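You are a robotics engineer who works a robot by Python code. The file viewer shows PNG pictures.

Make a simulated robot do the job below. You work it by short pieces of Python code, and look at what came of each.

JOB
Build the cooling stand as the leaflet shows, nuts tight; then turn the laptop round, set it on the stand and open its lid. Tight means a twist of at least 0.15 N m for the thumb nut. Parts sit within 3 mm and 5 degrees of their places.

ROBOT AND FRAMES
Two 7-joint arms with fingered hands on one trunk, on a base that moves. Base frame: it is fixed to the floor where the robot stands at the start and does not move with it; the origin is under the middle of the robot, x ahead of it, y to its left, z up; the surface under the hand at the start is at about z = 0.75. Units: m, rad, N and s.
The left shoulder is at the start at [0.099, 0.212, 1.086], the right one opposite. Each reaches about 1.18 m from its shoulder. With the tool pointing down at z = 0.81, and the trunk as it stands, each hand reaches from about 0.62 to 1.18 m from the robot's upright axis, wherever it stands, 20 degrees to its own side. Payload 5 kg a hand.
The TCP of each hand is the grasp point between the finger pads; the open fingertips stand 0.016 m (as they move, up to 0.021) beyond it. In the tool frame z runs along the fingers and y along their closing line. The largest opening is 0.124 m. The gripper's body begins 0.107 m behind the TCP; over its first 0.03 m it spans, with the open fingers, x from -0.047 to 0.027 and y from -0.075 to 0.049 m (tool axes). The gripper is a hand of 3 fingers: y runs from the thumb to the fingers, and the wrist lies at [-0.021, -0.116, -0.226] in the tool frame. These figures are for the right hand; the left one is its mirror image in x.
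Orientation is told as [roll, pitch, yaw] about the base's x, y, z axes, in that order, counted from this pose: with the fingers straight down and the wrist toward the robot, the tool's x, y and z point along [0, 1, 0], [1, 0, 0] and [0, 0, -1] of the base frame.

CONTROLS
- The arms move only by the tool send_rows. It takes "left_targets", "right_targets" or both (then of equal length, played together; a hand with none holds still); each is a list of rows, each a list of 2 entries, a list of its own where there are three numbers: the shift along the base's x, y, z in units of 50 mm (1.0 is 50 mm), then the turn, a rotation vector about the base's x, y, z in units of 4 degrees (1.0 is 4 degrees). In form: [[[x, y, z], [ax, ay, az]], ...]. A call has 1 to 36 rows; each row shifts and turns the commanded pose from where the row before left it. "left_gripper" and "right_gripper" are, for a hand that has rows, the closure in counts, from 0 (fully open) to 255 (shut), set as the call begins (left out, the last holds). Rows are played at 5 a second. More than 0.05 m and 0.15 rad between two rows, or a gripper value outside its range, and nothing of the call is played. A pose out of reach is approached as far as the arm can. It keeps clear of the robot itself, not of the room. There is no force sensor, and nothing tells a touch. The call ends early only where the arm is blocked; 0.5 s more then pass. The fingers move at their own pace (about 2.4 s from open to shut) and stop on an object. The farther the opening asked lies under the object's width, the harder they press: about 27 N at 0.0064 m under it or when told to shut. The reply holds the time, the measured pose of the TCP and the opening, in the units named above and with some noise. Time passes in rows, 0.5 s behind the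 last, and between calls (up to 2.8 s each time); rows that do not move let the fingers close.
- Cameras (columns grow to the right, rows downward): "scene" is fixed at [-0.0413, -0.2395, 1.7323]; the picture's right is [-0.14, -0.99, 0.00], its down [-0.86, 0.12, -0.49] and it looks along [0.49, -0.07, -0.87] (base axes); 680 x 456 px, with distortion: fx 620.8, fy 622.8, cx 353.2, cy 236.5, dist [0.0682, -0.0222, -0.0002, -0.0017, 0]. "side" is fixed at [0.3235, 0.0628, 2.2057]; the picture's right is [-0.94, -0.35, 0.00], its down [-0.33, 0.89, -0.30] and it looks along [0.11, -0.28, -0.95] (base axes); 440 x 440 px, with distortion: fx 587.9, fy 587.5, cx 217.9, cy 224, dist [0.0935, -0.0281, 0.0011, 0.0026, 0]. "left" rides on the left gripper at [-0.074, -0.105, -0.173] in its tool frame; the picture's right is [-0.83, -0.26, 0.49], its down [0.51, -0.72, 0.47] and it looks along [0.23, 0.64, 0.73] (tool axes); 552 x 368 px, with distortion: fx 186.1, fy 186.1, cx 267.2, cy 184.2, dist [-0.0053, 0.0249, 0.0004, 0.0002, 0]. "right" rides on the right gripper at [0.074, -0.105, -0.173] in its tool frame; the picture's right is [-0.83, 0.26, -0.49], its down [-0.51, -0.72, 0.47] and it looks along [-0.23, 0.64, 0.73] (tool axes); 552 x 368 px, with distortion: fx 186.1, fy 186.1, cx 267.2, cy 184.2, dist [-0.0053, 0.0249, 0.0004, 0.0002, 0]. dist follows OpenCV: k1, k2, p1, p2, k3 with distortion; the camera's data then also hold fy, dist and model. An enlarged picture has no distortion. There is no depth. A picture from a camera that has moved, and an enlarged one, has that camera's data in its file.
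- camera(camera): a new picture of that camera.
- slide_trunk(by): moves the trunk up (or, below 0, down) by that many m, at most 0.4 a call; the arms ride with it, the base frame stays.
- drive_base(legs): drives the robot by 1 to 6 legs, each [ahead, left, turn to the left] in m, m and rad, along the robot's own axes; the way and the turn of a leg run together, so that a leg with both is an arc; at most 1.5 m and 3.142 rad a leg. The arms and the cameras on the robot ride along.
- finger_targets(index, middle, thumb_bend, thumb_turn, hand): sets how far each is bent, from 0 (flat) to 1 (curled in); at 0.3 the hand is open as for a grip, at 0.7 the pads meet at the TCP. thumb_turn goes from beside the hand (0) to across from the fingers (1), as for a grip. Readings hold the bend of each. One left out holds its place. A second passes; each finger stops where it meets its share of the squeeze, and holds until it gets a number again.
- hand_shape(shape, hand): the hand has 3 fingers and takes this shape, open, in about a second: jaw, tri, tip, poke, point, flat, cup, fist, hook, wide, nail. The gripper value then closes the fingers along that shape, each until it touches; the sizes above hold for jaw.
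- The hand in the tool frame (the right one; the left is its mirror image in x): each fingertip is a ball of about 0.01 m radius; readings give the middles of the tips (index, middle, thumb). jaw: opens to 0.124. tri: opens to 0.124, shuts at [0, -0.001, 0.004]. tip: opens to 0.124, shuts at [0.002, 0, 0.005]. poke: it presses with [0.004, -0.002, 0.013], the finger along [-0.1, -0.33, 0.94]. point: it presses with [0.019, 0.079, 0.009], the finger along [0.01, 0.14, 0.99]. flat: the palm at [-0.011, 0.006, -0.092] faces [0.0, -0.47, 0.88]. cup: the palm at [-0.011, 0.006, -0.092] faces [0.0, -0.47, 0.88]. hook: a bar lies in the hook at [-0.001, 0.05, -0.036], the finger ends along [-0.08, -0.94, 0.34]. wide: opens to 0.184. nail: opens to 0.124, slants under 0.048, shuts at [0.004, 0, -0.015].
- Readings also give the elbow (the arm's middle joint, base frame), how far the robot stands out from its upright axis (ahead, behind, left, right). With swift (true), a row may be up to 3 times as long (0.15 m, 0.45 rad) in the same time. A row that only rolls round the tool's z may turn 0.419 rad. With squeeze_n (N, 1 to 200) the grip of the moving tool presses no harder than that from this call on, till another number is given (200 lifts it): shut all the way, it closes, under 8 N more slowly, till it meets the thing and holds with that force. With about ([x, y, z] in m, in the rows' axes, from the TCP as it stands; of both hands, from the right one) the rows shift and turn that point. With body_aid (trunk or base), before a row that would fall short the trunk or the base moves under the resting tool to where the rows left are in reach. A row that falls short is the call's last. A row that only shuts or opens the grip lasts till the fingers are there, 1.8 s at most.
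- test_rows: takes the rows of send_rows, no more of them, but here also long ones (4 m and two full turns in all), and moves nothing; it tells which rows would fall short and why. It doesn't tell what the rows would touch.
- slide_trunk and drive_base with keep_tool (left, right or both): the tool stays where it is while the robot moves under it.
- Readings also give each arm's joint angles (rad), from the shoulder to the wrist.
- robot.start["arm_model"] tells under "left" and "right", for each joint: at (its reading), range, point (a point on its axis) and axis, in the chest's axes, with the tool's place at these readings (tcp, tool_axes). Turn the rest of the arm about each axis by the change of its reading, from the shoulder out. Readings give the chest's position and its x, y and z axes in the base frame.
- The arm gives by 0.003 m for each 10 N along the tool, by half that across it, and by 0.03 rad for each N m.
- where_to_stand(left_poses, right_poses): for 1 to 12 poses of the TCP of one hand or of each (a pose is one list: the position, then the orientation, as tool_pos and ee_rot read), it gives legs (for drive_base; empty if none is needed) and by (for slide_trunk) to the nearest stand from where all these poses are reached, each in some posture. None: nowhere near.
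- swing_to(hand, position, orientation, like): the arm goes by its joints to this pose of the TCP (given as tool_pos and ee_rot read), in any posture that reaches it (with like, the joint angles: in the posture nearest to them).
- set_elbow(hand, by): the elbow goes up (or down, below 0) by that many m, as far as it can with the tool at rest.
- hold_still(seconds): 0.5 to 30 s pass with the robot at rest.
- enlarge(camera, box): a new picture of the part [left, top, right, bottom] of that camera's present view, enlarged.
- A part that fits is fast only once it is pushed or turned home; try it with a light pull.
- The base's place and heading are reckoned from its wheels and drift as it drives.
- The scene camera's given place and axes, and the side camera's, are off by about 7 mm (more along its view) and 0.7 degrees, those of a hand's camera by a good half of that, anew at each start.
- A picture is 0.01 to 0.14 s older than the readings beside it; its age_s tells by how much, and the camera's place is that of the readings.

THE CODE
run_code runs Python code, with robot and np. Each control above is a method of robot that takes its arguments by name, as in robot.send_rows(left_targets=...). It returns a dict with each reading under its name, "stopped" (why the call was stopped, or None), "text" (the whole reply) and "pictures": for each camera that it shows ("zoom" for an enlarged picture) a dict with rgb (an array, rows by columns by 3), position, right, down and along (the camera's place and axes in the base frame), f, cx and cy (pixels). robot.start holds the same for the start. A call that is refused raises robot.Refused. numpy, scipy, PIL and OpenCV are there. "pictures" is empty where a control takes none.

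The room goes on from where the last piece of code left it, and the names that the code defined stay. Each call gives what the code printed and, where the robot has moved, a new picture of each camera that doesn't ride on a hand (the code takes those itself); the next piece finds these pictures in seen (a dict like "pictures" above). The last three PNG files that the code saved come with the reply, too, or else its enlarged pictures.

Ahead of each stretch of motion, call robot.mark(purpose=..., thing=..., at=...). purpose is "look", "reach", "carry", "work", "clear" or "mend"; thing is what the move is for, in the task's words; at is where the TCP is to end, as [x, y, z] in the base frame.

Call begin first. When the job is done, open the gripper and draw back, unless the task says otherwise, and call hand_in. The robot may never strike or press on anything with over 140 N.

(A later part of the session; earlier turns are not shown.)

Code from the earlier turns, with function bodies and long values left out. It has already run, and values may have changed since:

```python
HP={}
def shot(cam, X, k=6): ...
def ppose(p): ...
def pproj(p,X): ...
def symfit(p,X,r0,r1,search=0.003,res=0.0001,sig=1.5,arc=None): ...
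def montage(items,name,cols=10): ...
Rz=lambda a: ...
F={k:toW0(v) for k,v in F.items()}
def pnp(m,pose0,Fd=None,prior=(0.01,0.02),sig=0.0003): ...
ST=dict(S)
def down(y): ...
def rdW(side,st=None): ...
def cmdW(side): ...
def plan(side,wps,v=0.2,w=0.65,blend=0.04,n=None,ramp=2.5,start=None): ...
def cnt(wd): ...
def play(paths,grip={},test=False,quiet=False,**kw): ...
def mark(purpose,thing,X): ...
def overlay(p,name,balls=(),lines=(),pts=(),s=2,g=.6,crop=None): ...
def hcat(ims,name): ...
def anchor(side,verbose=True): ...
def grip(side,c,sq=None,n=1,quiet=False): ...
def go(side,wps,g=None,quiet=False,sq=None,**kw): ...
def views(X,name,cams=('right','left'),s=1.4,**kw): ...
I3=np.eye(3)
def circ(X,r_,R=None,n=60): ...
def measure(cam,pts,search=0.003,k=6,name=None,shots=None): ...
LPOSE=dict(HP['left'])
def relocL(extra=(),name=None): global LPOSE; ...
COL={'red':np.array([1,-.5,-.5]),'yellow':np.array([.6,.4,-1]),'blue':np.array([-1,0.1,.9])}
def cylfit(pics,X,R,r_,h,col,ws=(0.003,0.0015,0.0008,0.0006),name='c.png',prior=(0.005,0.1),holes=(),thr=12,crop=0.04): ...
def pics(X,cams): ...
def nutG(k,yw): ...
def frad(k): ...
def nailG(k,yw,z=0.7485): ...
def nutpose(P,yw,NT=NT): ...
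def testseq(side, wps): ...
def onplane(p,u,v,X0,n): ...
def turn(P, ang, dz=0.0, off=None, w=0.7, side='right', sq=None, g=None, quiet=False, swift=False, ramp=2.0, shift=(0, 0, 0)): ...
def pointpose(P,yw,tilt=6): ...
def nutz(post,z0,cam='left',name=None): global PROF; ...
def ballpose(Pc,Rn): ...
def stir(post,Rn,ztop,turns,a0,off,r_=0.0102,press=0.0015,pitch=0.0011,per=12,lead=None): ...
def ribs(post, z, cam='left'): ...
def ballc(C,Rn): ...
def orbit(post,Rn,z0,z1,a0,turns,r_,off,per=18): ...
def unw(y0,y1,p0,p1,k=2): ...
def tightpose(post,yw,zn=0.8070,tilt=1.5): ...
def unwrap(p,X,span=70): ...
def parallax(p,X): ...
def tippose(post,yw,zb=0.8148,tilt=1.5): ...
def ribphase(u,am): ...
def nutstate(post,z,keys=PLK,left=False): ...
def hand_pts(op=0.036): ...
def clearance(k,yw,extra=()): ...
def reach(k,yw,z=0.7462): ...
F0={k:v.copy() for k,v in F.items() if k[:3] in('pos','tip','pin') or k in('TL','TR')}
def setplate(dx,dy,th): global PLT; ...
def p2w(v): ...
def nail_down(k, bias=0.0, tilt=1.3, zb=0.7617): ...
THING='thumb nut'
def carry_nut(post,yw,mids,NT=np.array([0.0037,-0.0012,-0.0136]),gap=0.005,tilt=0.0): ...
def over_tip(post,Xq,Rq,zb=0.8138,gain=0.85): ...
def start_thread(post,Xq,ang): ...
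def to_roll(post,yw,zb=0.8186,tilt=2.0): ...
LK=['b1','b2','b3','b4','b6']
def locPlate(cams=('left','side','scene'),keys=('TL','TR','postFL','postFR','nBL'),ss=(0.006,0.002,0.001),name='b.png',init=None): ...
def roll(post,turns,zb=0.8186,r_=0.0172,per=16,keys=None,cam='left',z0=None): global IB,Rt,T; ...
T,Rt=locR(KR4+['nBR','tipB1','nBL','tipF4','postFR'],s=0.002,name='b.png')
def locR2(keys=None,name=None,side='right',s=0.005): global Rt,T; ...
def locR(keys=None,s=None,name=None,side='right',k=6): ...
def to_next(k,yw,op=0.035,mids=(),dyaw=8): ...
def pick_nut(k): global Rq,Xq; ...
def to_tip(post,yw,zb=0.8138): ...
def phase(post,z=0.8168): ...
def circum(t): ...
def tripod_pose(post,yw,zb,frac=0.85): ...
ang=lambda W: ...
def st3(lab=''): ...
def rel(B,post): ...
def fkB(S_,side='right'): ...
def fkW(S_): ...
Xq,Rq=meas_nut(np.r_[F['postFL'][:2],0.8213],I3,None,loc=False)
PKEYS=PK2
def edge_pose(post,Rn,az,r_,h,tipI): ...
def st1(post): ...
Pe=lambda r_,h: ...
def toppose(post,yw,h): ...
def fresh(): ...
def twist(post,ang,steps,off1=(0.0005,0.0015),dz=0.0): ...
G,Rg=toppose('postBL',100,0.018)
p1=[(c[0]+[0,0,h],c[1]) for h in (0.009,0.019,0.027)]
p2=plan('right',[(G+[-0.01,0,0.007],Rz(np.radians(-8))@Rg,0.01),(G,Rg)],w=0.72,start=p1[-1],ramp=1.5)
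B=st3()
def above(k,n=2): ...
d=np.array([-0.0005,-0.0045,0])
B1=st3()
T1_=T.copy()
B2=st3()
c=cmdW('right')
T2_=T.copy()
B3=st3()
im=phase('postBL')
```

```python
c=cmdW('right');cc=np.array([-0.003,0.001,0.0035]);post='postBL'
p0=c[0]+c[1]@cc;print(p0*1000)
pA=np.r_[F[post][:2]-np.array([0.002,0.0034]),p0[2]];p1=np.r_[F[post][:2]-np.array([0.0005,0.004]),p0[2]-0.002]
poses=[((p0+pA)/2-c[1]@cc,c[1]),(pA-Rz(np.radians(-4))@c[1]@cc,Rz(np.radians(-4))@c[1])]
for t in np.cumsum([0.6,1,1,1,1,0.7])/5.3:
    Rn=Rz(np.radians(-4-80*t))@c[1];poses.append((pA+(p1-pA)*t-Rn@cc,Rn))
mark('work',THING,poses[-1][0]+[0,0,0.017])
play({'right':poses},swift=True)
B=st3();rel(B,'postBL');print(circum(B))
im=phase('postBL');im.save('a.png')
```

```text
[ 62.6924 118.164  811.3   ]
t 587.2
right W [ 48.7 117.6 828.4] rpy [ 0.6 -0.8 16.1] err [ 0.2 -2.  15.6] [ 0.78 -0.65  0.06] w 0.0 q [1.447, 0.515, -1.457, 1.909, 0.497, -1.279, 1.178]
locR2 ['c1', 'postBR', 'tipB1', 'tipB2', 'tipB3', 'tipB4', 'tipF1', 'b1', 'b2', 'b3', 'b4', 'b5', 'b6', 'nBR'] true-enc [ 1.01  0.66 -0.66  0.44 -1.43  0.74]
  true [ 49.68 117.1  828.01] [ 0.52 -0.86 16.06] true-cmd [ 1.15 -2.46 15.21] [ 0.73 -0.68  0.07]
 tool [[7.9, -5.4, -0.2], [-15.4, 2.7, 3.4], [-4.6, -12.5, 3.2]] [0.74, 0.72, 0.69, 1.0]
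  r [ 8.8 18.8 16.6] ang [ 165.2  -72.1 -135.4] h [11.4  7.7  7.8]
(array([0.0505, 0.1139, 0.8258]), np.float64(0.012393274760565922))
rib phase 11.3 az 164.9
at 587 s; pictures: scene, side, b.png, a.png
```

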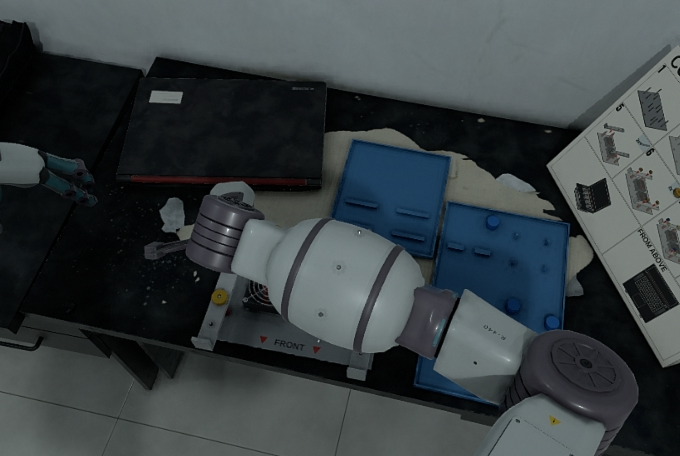

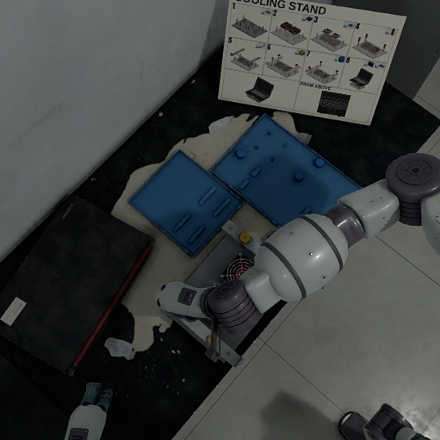

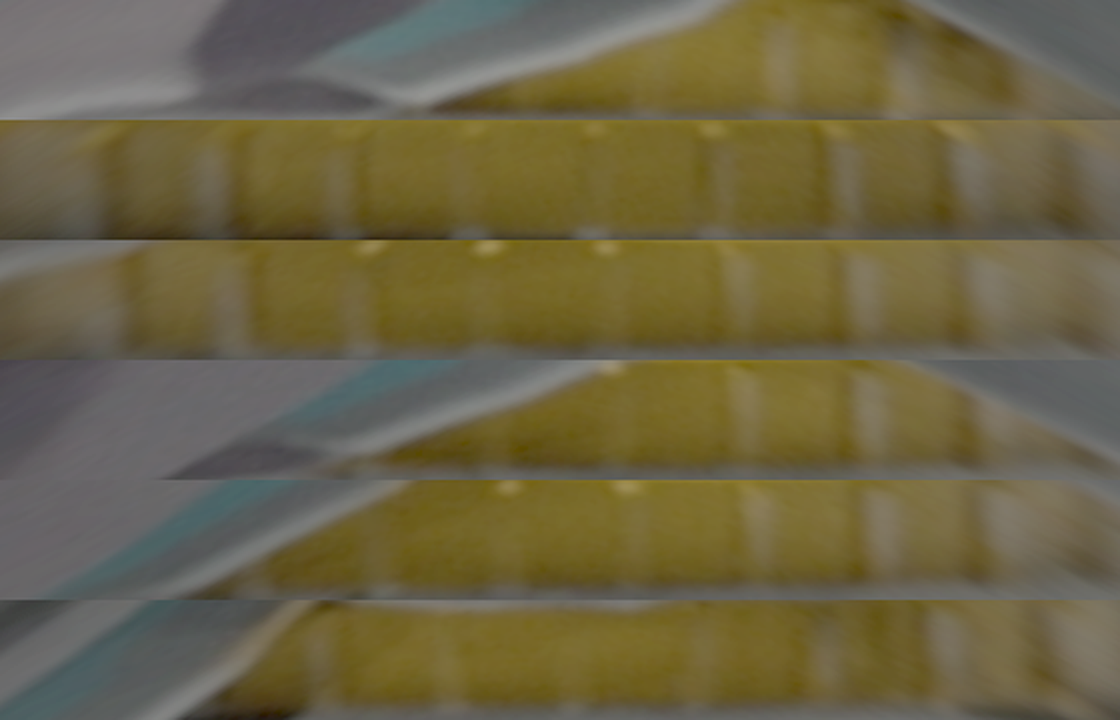

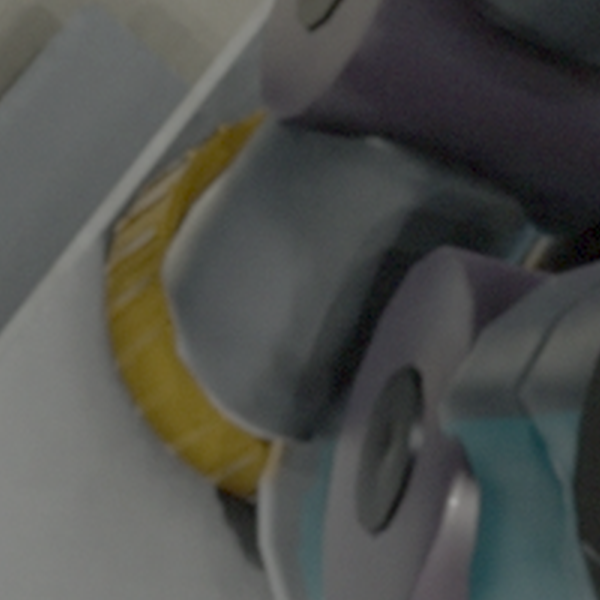

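```python
PEG0={'pegBL':(0.095,0.12),'pegFL':(-0.095,0.12),'pegBR':(0.095,-0.12),'pegFR':(-0.095,-0.12)}
PEG={k:p2w([a,b,0.8066]) for k,(a,b) in PEG0.items()}
relocL();locR2()
def pegview(k,cam,half=0.012,px=200):
    X=PEG[k];p=shot(cam,X+[0,0,0.003],6);sc=np.linalg.norm(pproj(p,X+0.001*ppose(p)[1][:,0])-pproj(p,X))/0.001;s=px/(half*sc)
    im=overlay(p,None,lines=[circ(X,0.0025),[X,X+[0,0,0.006]]],s=s,g=.6);x,y=(pproj(p,X+[0,0,0.003])+.5)*s
    return im.crop((int(x-px),int(y-px),int(x+px),int(y+px))),p
ims=[];PP={}
for k,cam in (('pegBL','right'),('pegBL','left'),('pegFL','left'),('pegBR','right')):
    try:
        im,p=pegview(k,cam);ims.append(im);PP[(k,cam)]=p
    except Exception as e: print(k,cam,e)
hcat(ims,'a.png');ims=[]
for k,cam in (('pegFL','scene'),('pegFL','side'),('pegBR','scene'),('pegBR','side')):
    try:
        im,p=pegview(k,cam);ims.append(im);PP[(k,cam)]=p
    except Exception as e: print(k,cam,e)
hcat(ims,'b.png')
```

```text
left [ 1.33 -0.95 -0.6  -0.    0.   -0.31] {'b1': 0.02, 'b2': 0.02, 'b3': 0.05, 'b4': 0.09, 'b6': 0.03}
locR2 ['c1', 'postBR', 'tipB1', 'tipB2', 'tipB3', 'tipB4', 'tipF1', 'b1', 'b2', 'b3', 'b4', 'b5', 'b6', 'nBR'] true-enc [ 1.01  0.65 -0.64  0.55 -1.55  0.79]
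  true [ 49.67 117.09 828.03] [ 0.52 -0.87 16.07] true-cmd [ 1.14 -2.47 15.23] [ 0.74 -0.69  0.07]
at 587 s; pictures: a.png, b.png
```

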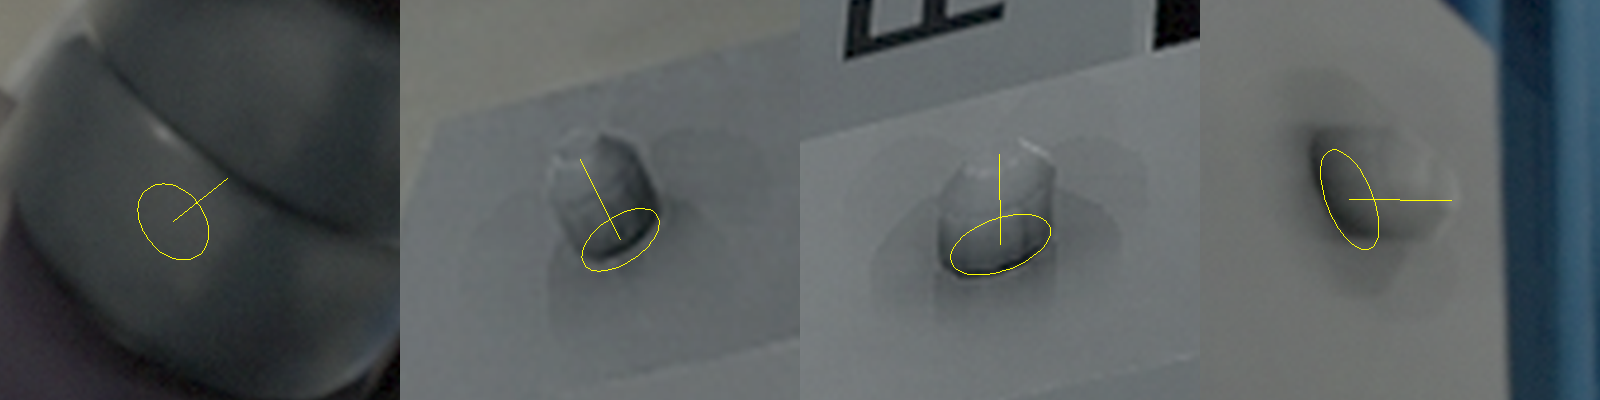

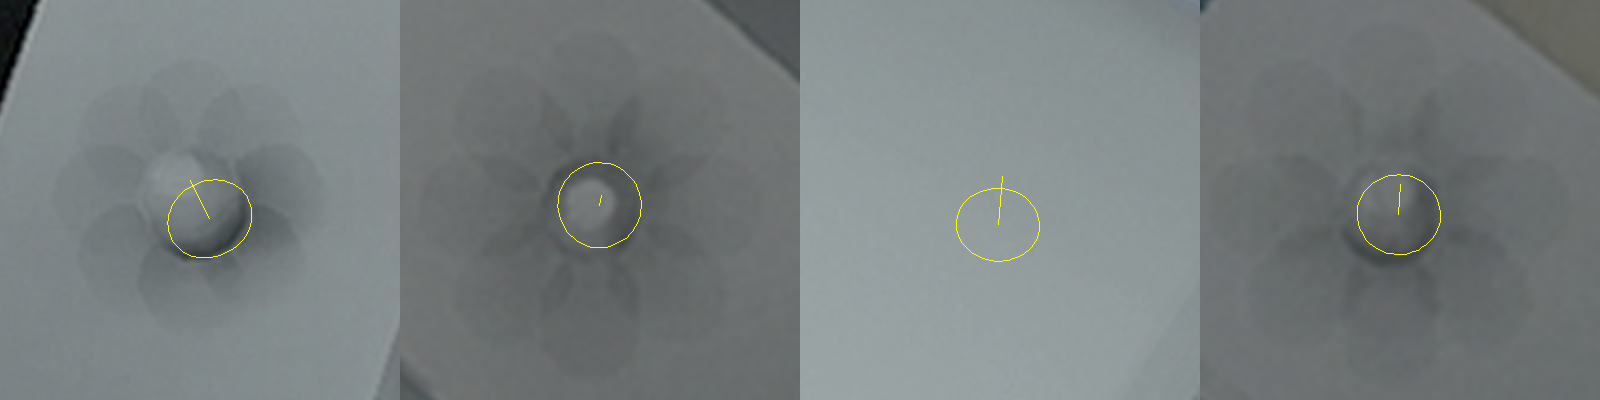

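```python
JC=np.array([-0.0035,0.002,0.0045])
def cappose(k,yw,zb=0.7625):
    Rn=down(np.radians(yw));return np.r_[F[k][:2],zb]-Rn@JC,Rn
c=cmdW('right')
for yw in (-75,-60,-90):
    G,Rg=cappose('c1',yw)
    print(yw,testseq('right',[(c[0]+[0,0,0.045],c[1]),(G+[0,0,0.07],Rg),(G,Rg)]))
```

```text
-75 every row is in reach
right fingertips at the last pose, as now bent (base frame): [[0.519, -0.56, 0.768], [0.496, -0.566, 0.765], [0.507, -0.553, 0.765]]
-60 every row is in reach
right fingertips at the last pose, as now bent (base frame): [[0.517, -0.557, 0.768], [0.496, -0.569, 0.765], [0.504, -0.553, 0.765]]
-90 every row is in reach
right fingertips at the last pose, as now bent (base frame): [[0.521, -0.563, 0.768], [0.496, -0.563, 0.765], [0.511, -0.553, 0.765]]
at 587 s; pictures: scene, side
```

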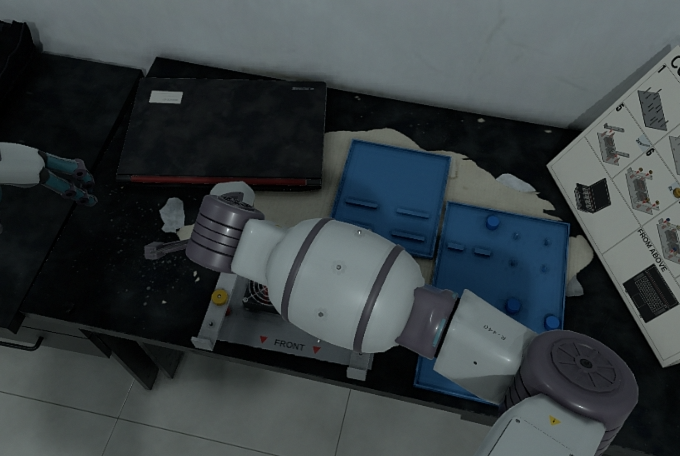

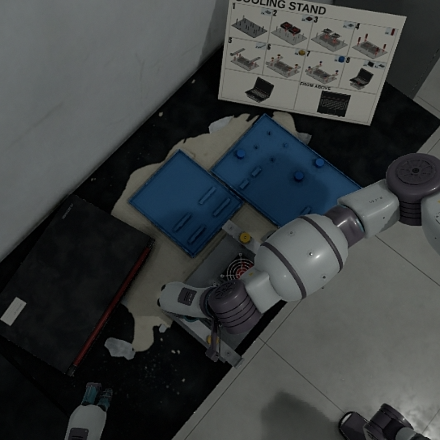

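```python
c=cmdW('right')
mark('clear',THING,c[0]+[0,0,0.032])
play({'right':[(c[0]+[0,0,h],c[1]) for h in (0.009,0.020,0.032)]},quiet=True)
THING='cap'
G,Rg=cappose('c1',-75);c=cmdW('right')
mark('reach',THING,G)
go('right',[(c[0]+[0.02,-0.04,0.012],Rz(np.radians(-8))@c[1],0.03),(G+[-0.008,0.015,0.085],Rg,0.04),(G+[0,0,0.026],Rg)],v=0.22,w=0.72,g=cnt(0.028),sq=20)
relocL();locPlate(name=None,keys=['TL','TR','nBL','nBR','nFR','postFL'])
locR2(name='b.png');tips=np.array(ST['right_fingertips']);print((T+tips@Rt.T)*1000,tips)
views(F['c1'],'a.png',cams=('right',),k=4,s=1.6,balls=[(T+Rt@tips[i],0.009) for i in (0,1,2)])
```

```text
t 593.2
right W [ 227.5 -299.6  792. ] rpy [ -0.3  -0.2 -75.3] err [-1.5 -0.5 -1. ] [-0.24  0.25 -0.27] w 0.0265 q [1.401, 0.621, -1.169, 1.288, 0.51, -1.703, 1.888]
left [ 1.95  1.01 -1.98  0.12  0.06  0.23] {'b1': 0.04, 'b2': 0.49, 'b3': 0.18, 'b4': 0.15, 'b6': 0.04}
plate [ 3.97 -0.47] deg 1.34 inliers [('le', 'nBL', 0.39), ('le', 'postFL', 0.08), ('si', 'TL', 0.05), ('si', 'TR', 0.06), ('si', 'nBL', 0.08), ('si', 'nBR', 0.01), ('si', 'nFR', 0.05), ('si', 'postFL', 0.04), ('sc', 'TL', 0.06), ('sc', 'TR', 0.05), ('sc', 'nBL', 0.07), ('sc', 'nBR', 0.1), ('sc', 'nFR', 0.08), ('sc', 'postFL', 0.13)]
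locR2 ['c1', 'c4'] true-enc [ 2.13 -0.07 -0.21 -0.09  0.3   0.47]
  true [ 229.43 -298.7   789.96] [ -0.28  -0.22 -75.17] true-cmd [ 0.43  0.43 -3.04] [-0.29  0.21 -0.17]
[[ 243.3595 -319.7578  785.0187]
 [ 219.6596 -324.7889  785.4315]
 [ 223.4678 -275.4703  785.7692]] [[ 0.0081  0.0239  0.005 ]
 [-0.0161  0.0227  0.0047]
 [ 0.0002 -0.024   0.0041]]
at 593 s; pictures: scene, side, b.png, a.png
```

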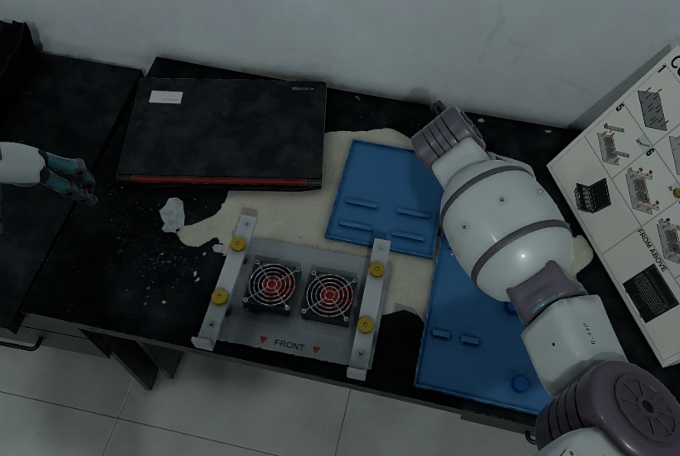

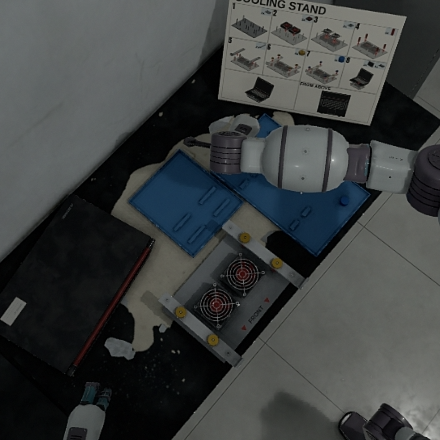

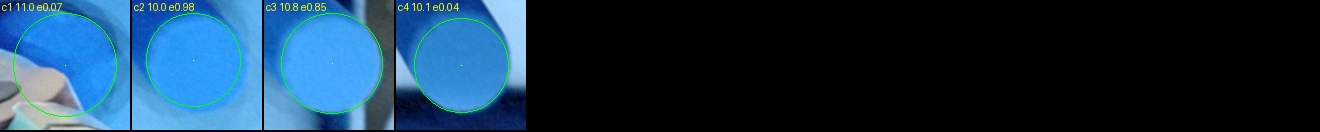

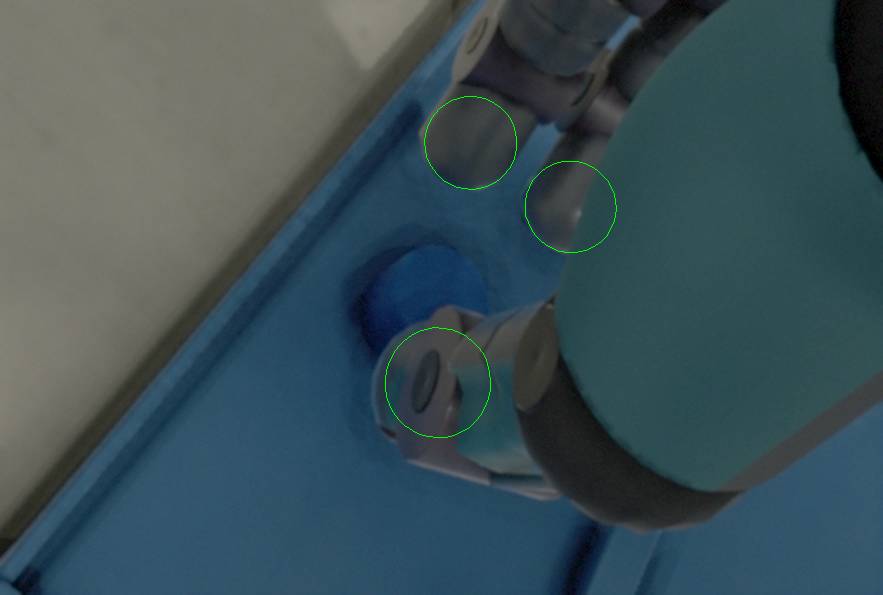

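```python
F0['nFL']=F0['postFL']+[0,0,0.0005];setplate(*PLT)
PEG={k:p2w([a,b,0.8066]) for k,(a,b) in PEG0.items()}
vis=[];RES={}
for k in PEG:
    nk='n'+k[3:]
    for cam in ('side','scene'):
        X=PEG[k];out=[]
        for rep in range(2):
            p=shot(cam,(X+F[nk])/2,6)
            n_=measure(cam,{nk:F[nk]},0.001,shots=[p])[nk];bias=(n_['W']-F[nk])[:2]
            a=symfit(p,X,0.0022,0.0036,0.0015,sig=1.5);b=symfit(p,X+[0,0,0.0063],0.0012,0.0021,0.0015,sig=1.5);c_=symfit(p,X,0.005,0.0095,0.0015,sig=2.5)
            out.append([(v['W']-X)[:2]-bias for v in (a,b,c_)])
        out=np.array(out).mean(0);RES[(k,cam)]=out
        print(k,cam,'bias',(bias*1000).round(2),'base,top,shadow',(out*1000).round(2).tolist(),'r',round(a['r']*1000,1),round(b['r']*1000,1))
        vis+=[(k[3:]+cam[:2]+'b',a['vis']),('t',b['vis']),('s',c_['vis'])]
montage(vis,'a.png')
```

```text
pegBL side bias [-0.04  0.06] base,top,shadow [[0.17, -1.24], [-0.17, -1.03], [-0.24, 0.65]] r 2.4 1.4
pegBL scene bias [-0.    0.14] base,top,shadow [[0.25, -0.87], [-0.53, -1.25], [0.34, 1.4]] r 3.1 1.5
pegFL side bias [-0.09  0.01] base,top,shadow [[-0.1, 0.61], [-0.11, 0.8], [-0.1, 1.3]] r 3.0 1.5
pegFL scene bias [-0.09 -0.01] base,top,shadow [[0.48, 1.08], [-0.13, 0.73], [1.81, 2.35]] r 2.5 1.4
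pegBR side bias [ 0.19 -0.04] base,top,shadow [[0.68, 0.55], [0.22, 1.29], [-0.07, 2.26]] r 2.5 1.5
pegBR scene bias [0.14 0.12] base,top,shadow [[0.83, 1.15], [0.17, 1.13], [1.51, 0.42]] r 2.5 1.4
pegFR side bias [0.02 0.01] base,top,shadow [[0.47, -1.59], [0.46, -0.97], [0.07, -1.7]] r 2.3 1.5
pegFR scene bias [-0.04  0.  ] base,top,shadow [[1.11, -1.12], [0.37, -1.13], [0.7, -1.39]] r 2.7 1.5
at 593 s; pictures: a.png
```

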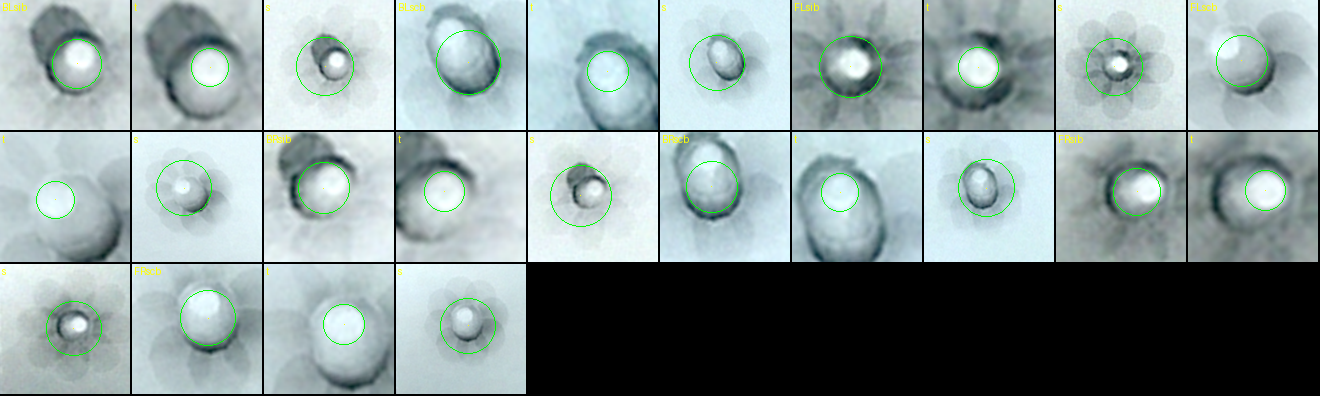

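```python
for k,d in (('BL',(-0.2,-1.1)),('FL',(-0.12,0.77)),('BR',(0.2,1.2)),('FR',(0.4,-1.05))):
    Xp=PEG['peg'+k]+[d[0]/1000,d[1]/1000,0.0063]
    F0['tipP'+k]=Rz(-PLT[2])@(Xp-[PLT[0],PLT[1],0])
setplate(*PLT)
def cap_down(k,yw,zb=0.7628,zoff=None):
    anchor('right',False);c=cmdW('right')
    G,Rg=cappose(k,yw,zb);d=G-c[0];d[:2]*=0.85
    mark('reach',THING,G)
    go('right',[(c[0]+d*[1,1,0.45],Rg,0.006),(c[0]+d+[0,0,zoff or 0],Rg)],v=0.06,quiet=True)
    locR2();tips=np.array(ST['right_fingertips']);B=T+tips@Rt.T;print((B*1000).round(1),circum(B))
cap_down('c1',-75,zoff=0.002)
views(F['c1'],'a.png',cams=('right',),k=4,s=1.6,balls=[(T+Rt@t,0.009) for t in np.array(ST['right_fingertips'])])
```

```text
locR2 ['c1', 'c3', 'c4'] true-enc [ 2.76  0.9  -1.03 -0.25 -0.38  0.95]
  true [ 230.52 -298.6   769.9 ] [  0.25  -0.24 -75.14] true-cmd [1.45 0.47 0.6 ] [-0.17 -0.3  -0.14]
[[ 244.5 -319.6  765. ]
 [ 220.8 -324.7  765.2]
 [ 224.6 -275.4  765.7]] (array([ 0.228 , -0.3004,  0.7653]), np.float64(0.02530452521015595))
at 594 s; pictures: scene, side, a.png
```

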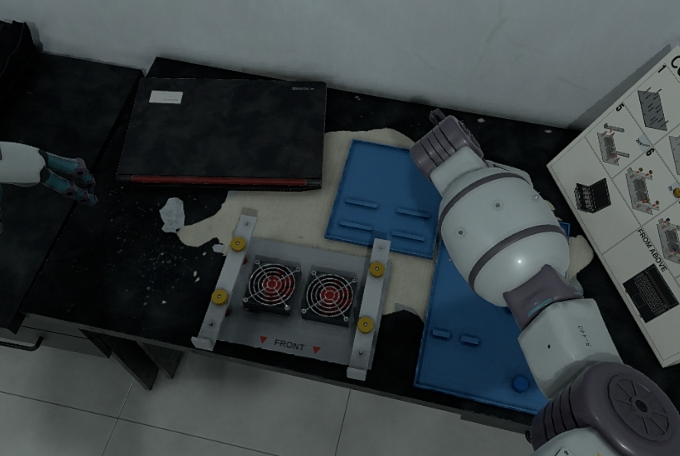

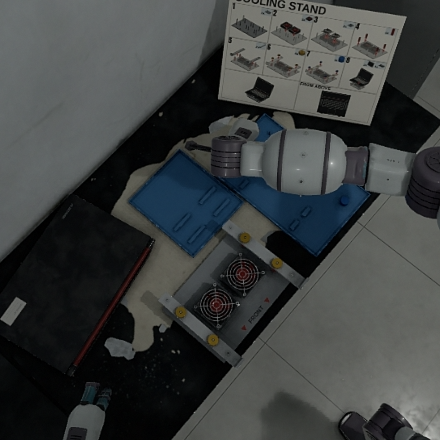

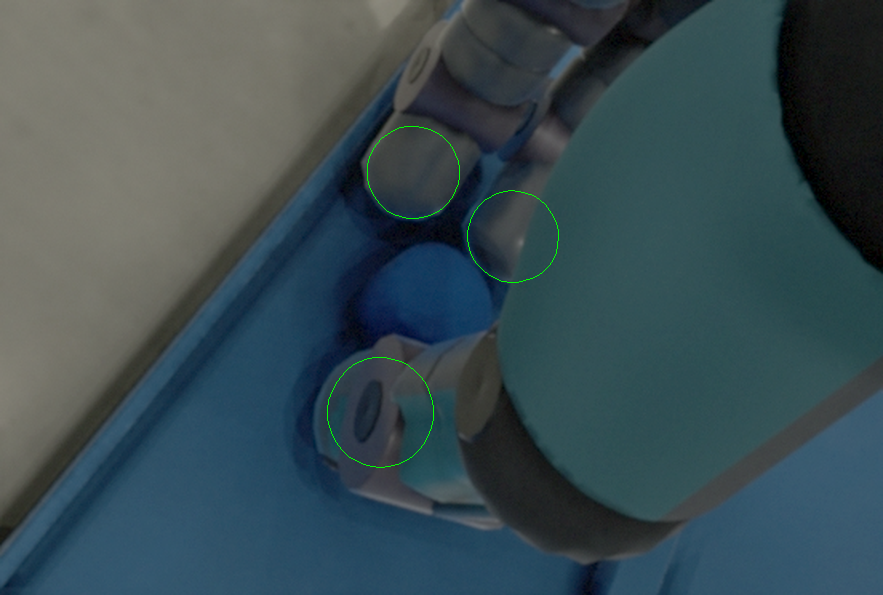

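```python
def cap_grip(k,zb=0.7620,sq=27):
    global Xq,Rq
    B=T+np.array(ST['right_fingertips'])@Rt.T;cc=circum(B)[0];c=cmdW('right')
    d=np.r_[(F[k]-cc)[:2]*0.8,zb-cc[2]]
    if np.linalg.norm(d)>0.0009: play({'right':[(c[0]+d*0.7,c[1]),(c[0]+d,c[1])]},quiet=True)
    grip('right',255,sq=sq,n=4)
    X0=F.pop(k);locR2();B=T+np.array(ST['right_fingertips'])@Rt.T;cc,rr=circum(B);print((B*1000).round(1),(cc*1000).round(1),rr)
    return X0,cc
X0,cc=cap_grip('c1')
X=np.r_[cc[:2],0.7652];p=shot('right',X,6)
im=overlay(p,None,lines=[circ(X,0.011),circ(X-[0,0,0.015],0.011)],s=3,crop=(X-[0,0,0.005],400),g=.5);im.save('a.png')
```

```text
t 596.7
right W [ 225.9 -300.1  768.3] rpy [  0.3  -0.3 -75.2] err [-1.6  0.2  2.3] [-0.2  -0.33 -0.21] w 0.0117 q [1.388, 0.618, -1.19, 1.269, 0.506, -1.663, 1.911]
[[0.0089, 0.0159, 0.0045], [-0.0159, 0.0157, 0.0053], [0.0002, -0.0149, 0.0027]] [0.66, 0.67, 0.67, 1.0]
locR2 ['c2', 'c4'] true-enc [ 0.59 -1.95 -0.74  0.27 -1.41 -0.39]
  true [ 226.1  -301.78  766.75] [  0.42  -0.12 -75.27] true-cmd [-1.46 -1.47  0.77] [-0.   -0.44 -0.27]
[[ 238.8 -314.9  762.3]
 [ 214.8 -321.   761.4]
 [ 222.5 -287.3  764. ]] [ 223.6 -305.3  762.6] 0.018005812947148845
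at 597 s; pictures: scene, side, a.png
```

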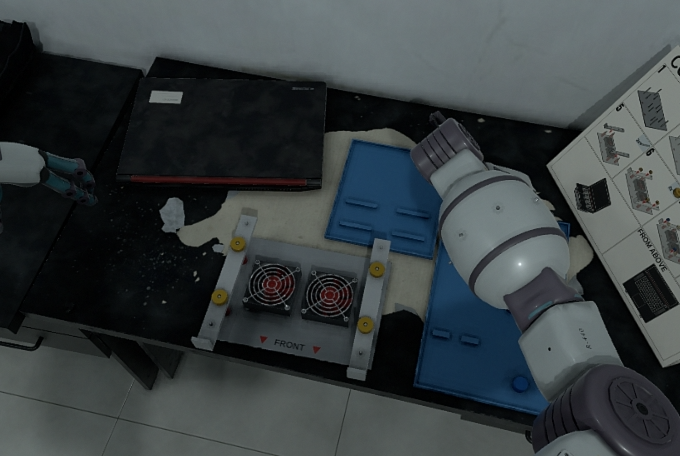

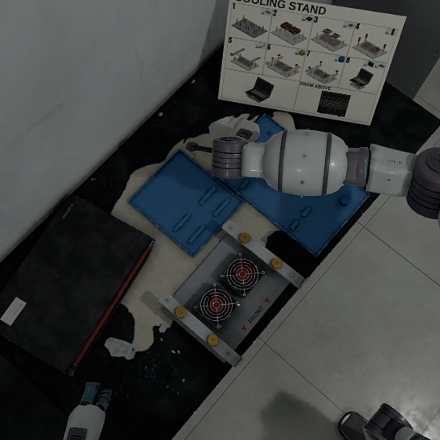

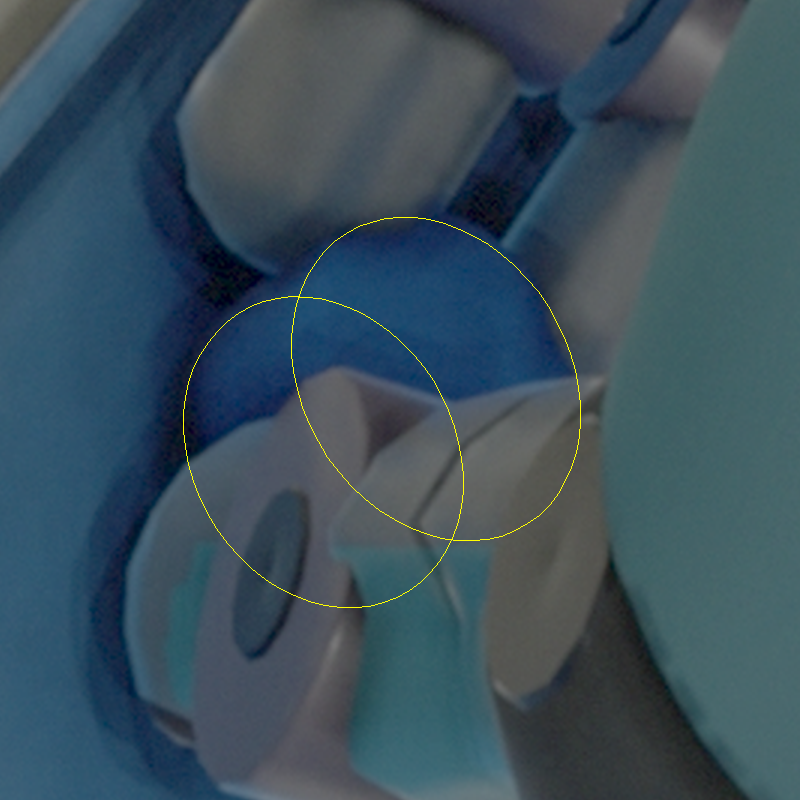

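```python
def carry_cap(peg,yw,CT,mids=(),gap=0.005):
    c=cmdW('right');Rn=down(np.radians(yw))
    Tn=F[peg]+[0,0,0.015+gap]-Rn@CT
    mark('carry',THING,Tn-[0,0,gap+0.0063])
    lift=[(c[0]+[0,0,h],c[1]) for h in (0.003,0.011)]
    rest=plan('right',[(c[0]+[0,0,0.06],c[1],0.03)]+list(mids)+[(Tn+[0,0,0.03],Rn,0.02),(Tn,Rn)],v=0.2,w=0.72,start=lift[-1],ramp=2)
    play({'right':lift+rest})
    print(ST['right_fingertips'],ST['right_bend'])
def meas_cap(X,R=I3,cams=('right',),prior=(0.004,0.03),ws=(0.003,0.0015,0.0008,0.0006)):
    pp=pics(X-[0,0,0.007],cams)
    X,R=cylfit(pp,X,R,0.011,0.015,'blue',ws=ws,name='c.png',prior=prior,thr=6,crop=0.028)
    print('in tool',(Rt.T@(X-T)*1000).round(2));return X,R
CT=Rt.T@(X-T);print(CT)
carry_cap('tipPBR',-75,CT)
relocL();locR2();print(F['tipPBR'])
Xq,Rq=meas_cap(T+Rt@CT)
```

```text
[-0.0034  0.0027  0.0015]
t 599.4
right W [ 101.9 -115.1  835.8] rpy [  0.4  -0.1 -75.2] err [-2.6 -1.7  1.4] [ 0.05 -0.39 -0.21] w 0.011 q [1.552, 0.574, -1.471, 1.7, 0.763, -1.967, 2.365]
[[0.0081, 0.016, 0.0047], [-0.0157, 0.0149, 0.0037], [0.0017, -0.0139, 0.003]] [0.66, 0.67, 0.67, 1.0]
left [ 0.19 -0.42 -0.27  0.06  0.17  0.2 ] {'b1': 0.01, 'b2': 0.01, 'b3': 0.1, 'b4': 0.11, 'b6': 0.01}
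locR2 ['c4', 'postFR', 'nFR'] true-enc [ 4.07 -0.79 -0.73 -2.11  0.09 -0.41]
  true [ 104.98 -112.93  834.56] [  0.15  -0.13 -75.2 ] true-cmd [0.48 0.56 0.13] [-0.09 -0.17 -0.2 ]
[ 0.1019 -0.117   0.8129]
cyl top [ 102.13 -116.18  834.05] bottom [ 103.07 -116.07  819.08] tilt [ 0.42 -3.61] n [30] med 0.05 dr 0.00 sd [0.41 1.17 1.55] [1.7  1.12]
in tool [-3.59  2.42  0.51]
at 599 s; pictures: scene, side, c.png
```

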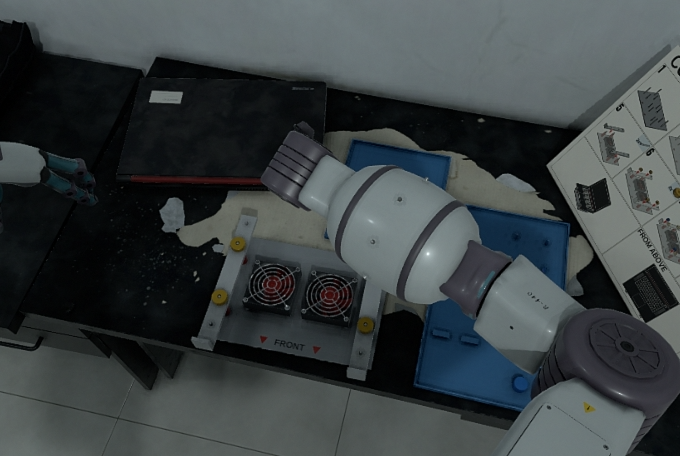

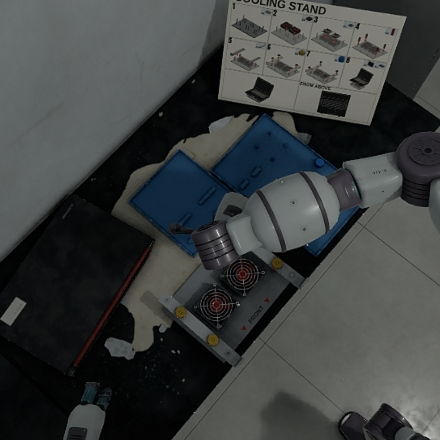

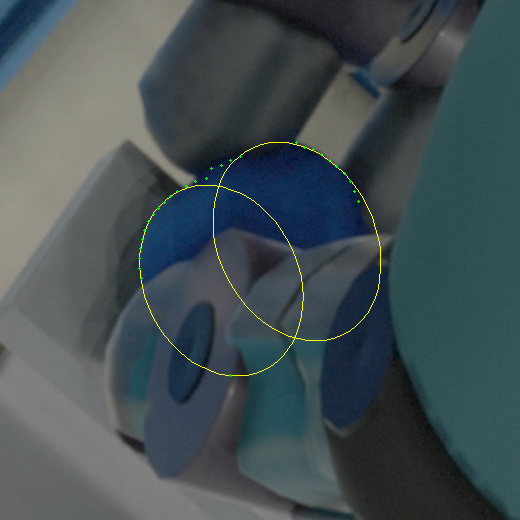

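```python
X=Xq;Pg=F['tipPBR']
L=[circ(Xq,0.011,Rq),circ(Xq-0.015*Rq[:,2],0.011,Rq),circ(Pg,0.0015),circ(Pg-[0,0,0.0063],0.003)]
rail=[p2w([x,y,0.8066]) for x,y in ((0.03,-0.1348),(0.1122,-0.1326),(0.1122,-0.1046),(0.03,-0.1068))]
p=shot('left',X-[0,0,0.012],6);im1=overlay(p,None,lines=L+[rail],s=6,crop=(X-[0,0,0.012],400),g=.55)
p=shot('right',X-[0,0,0.012],2);im2=overlay(p,None,lines=L+[rail],s=1.8,g=.55)
hcat([im1,im2],'a.png')
```

```text
at 599 s; pictures: a.png
```

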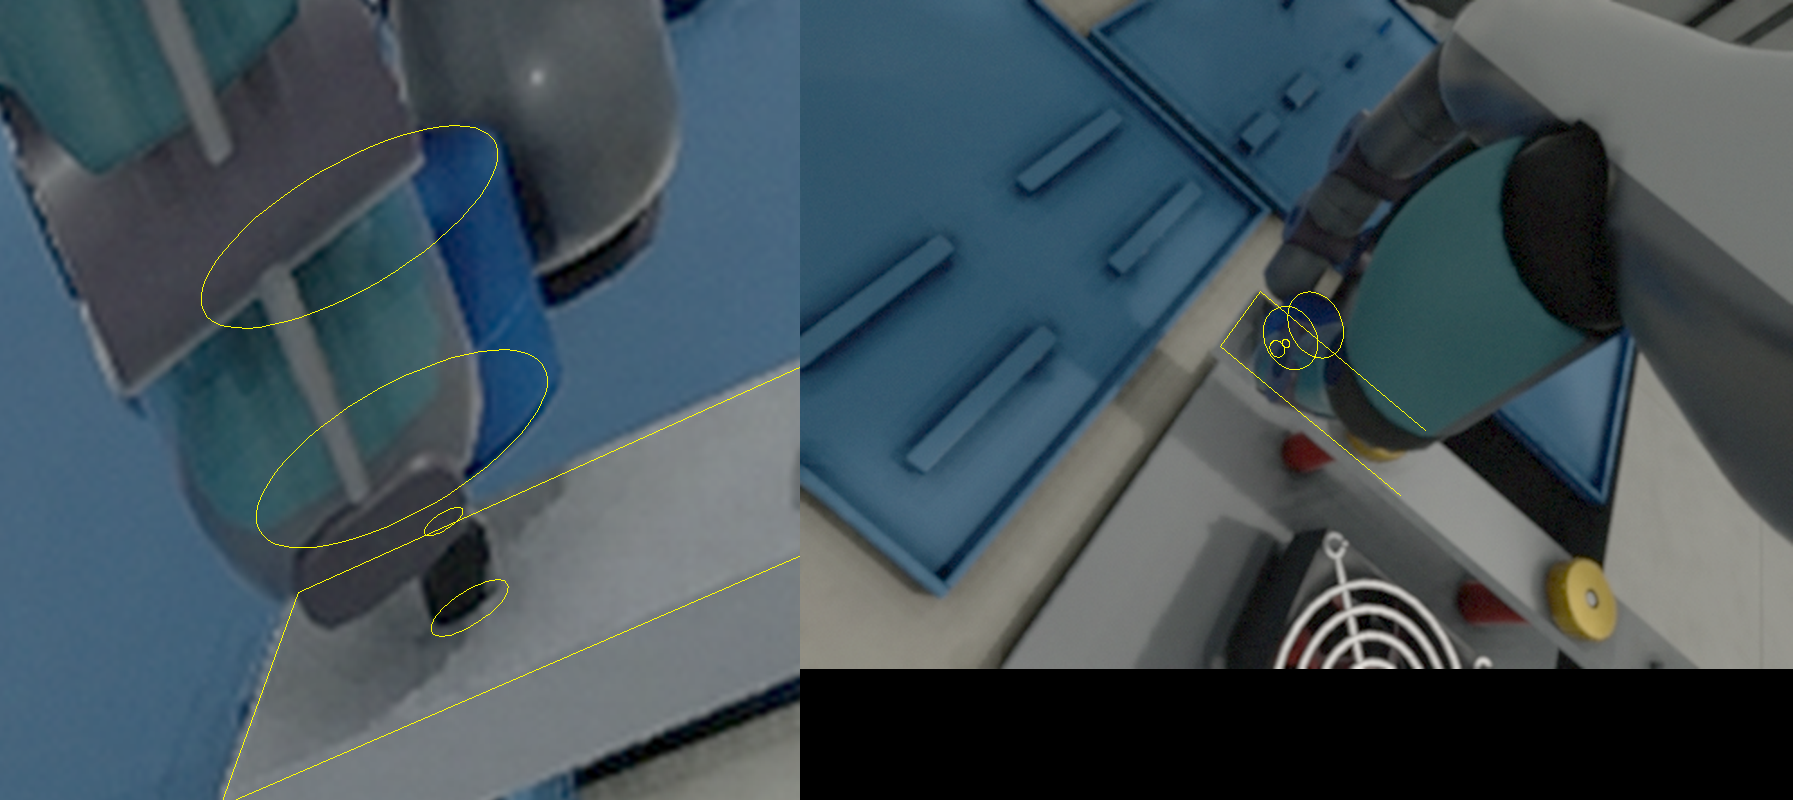

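```python
sh=[]
m=measure('right',{k:F[k] for k in ('tipB4','tipF4','nFR','tipPFR','c4','c2','c3','tipB3','nBR')},0.003,shots=sh,name='a.png')
for k,v in m.items(): print(k,((v['W']-F[k])*1000).round(2),round(v['r']*1000,2),round(v['score'],2))
```

```text
tipB4 [0.12 0.18 0.  ] 0.8 33.75
tipF4 [0.05 0.14 0.  ] 0.6 52.04
nFR [0.07 0.08 0.  ] 3.2 47.39
tipPFR [-0.27  1.63  0.  ] 0.6 34.86
c4 [3.49 3.67 0.  ] 11.7 3.98
c2 [-1.03  3.66  0.  ] 10.9 8.59
c3 [-3.5  -1.07  0.  ] 9.4 7.2
tipB3 [-2.22 -3.97  0.  ] 0.6 15.77
nBR [4.42 1.42 0.  ] 3.3 6.75
at 599 s; pictures: a.png
```

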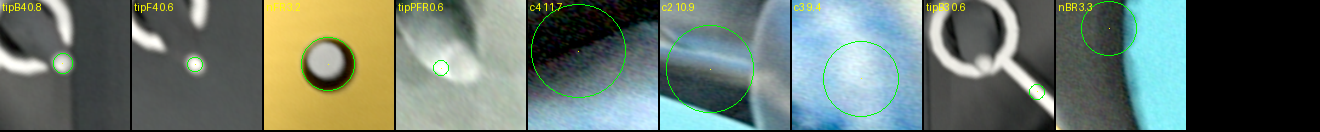

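```python
def refineL(keys):
    m=measure('left',{k:F[k] for k in LK+list(keys) if k in F},0.0018,name='b.png')
    po,dx,e=pnp(m,LPOSE['Wpose'],prior=(0.001,0.002),sig=0.0003)
    print('leftfit',(dx*1000).round(2),{k:float(v) for k,v in e.items()});HP['left']['Wpose']=po
refineL(['nBL','nFL','nFR','nBR','tipF3','tipF4','tipB2','tipF2','tipB1'])
print(COL['blue'])
Xq,Rq=meas_cap(Xq,I3,cams=('right','left'),prior=(0.003,0.05),ws=(0.002,0.0012,0.0008,0.0006))
```

```text
leftfit [-0.07 -0.48  0.36  1.38 -0.01  0.32] {'b1': 0.02, 'b2': 0.02, 'b3': 0.1, 'b4': 0.08, 'b6': 0.08, 'nBL': 0.21, 'nFL': 0.03, 'nBR': 0.15, 'tipF3': 0.7, 'tipF4': 0.77, 'tipB2': 0.46, 'tipF2': 0.05, 'tipB1': 0.55}
[-1.   0.1  0.9]
cyl top [ 102.03 -116.18  832.08] bottom [ 102.71 -118.1   817.22] tilt [-7.37 -2.61] n [32, 25] med 0.10 dr -0.08 sd [0.11 0.26 0.17] [0.99 0.7 ]
in tool [-3.69  2.38  2.48]
at 599 s; pictures: b.png, c.png
```

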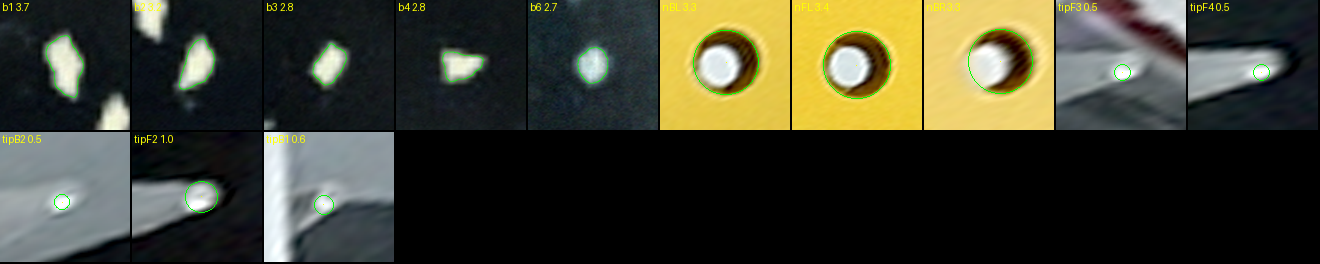

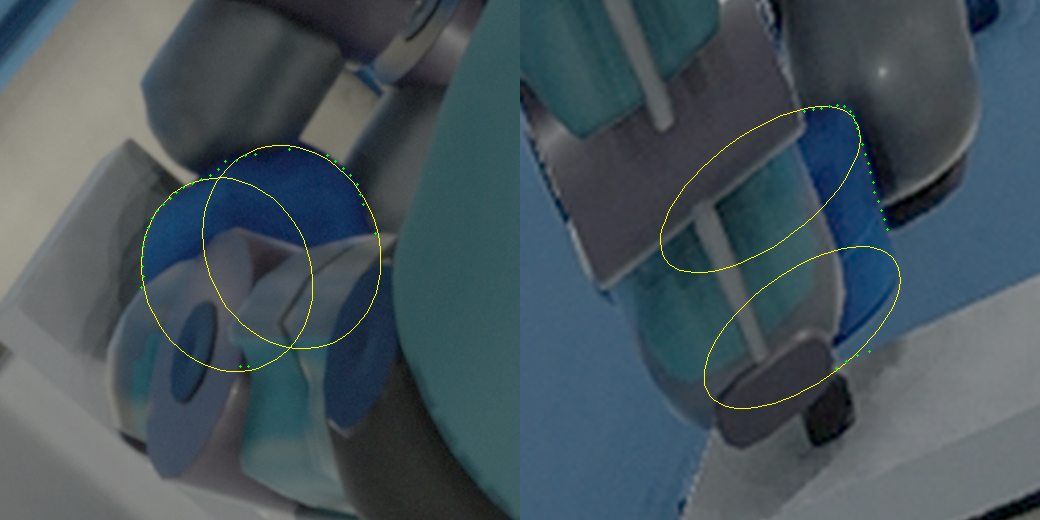

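```python
COL['blue']=np.array([-0.5,-1.0,0.95])
def meas_cap(X,R=I3,cams=('right',),prior=(0.004,0.03),ws=(0.003,0.0015,0.0008,0.0006),thr=4):
    pp=pics(X-[0,0,0.007],cams)
    X,R=cylfit(pp,X,R,0.011,0.015,'blue',ws=ws,name='c.png',prior=prior,thr=thr,crop=0.02)
    print('in tool',(Rt.T@(X-T)*1000).round(2));return X,R
Xq,Rq=meas_cap(np.array([0.102,-0.1165,0.833]),I3,cams=('right','left'),prior=(0.003,0.06),ws=(0.0015,0.001,0.0008,0.0006))
```

```text
cyl top [ 102.49 -117.32  832.99] bottom [ 102.55 -116.82  818.  ] tilt [ 1.93 -0.25] n [30, 38] med 0.07 dr 0.06 sd [0.09 0.18 0.12] [0.86 0.56]
in tool [-3.53  3.61  1.57]
at 599 s; pictures: c.png
```

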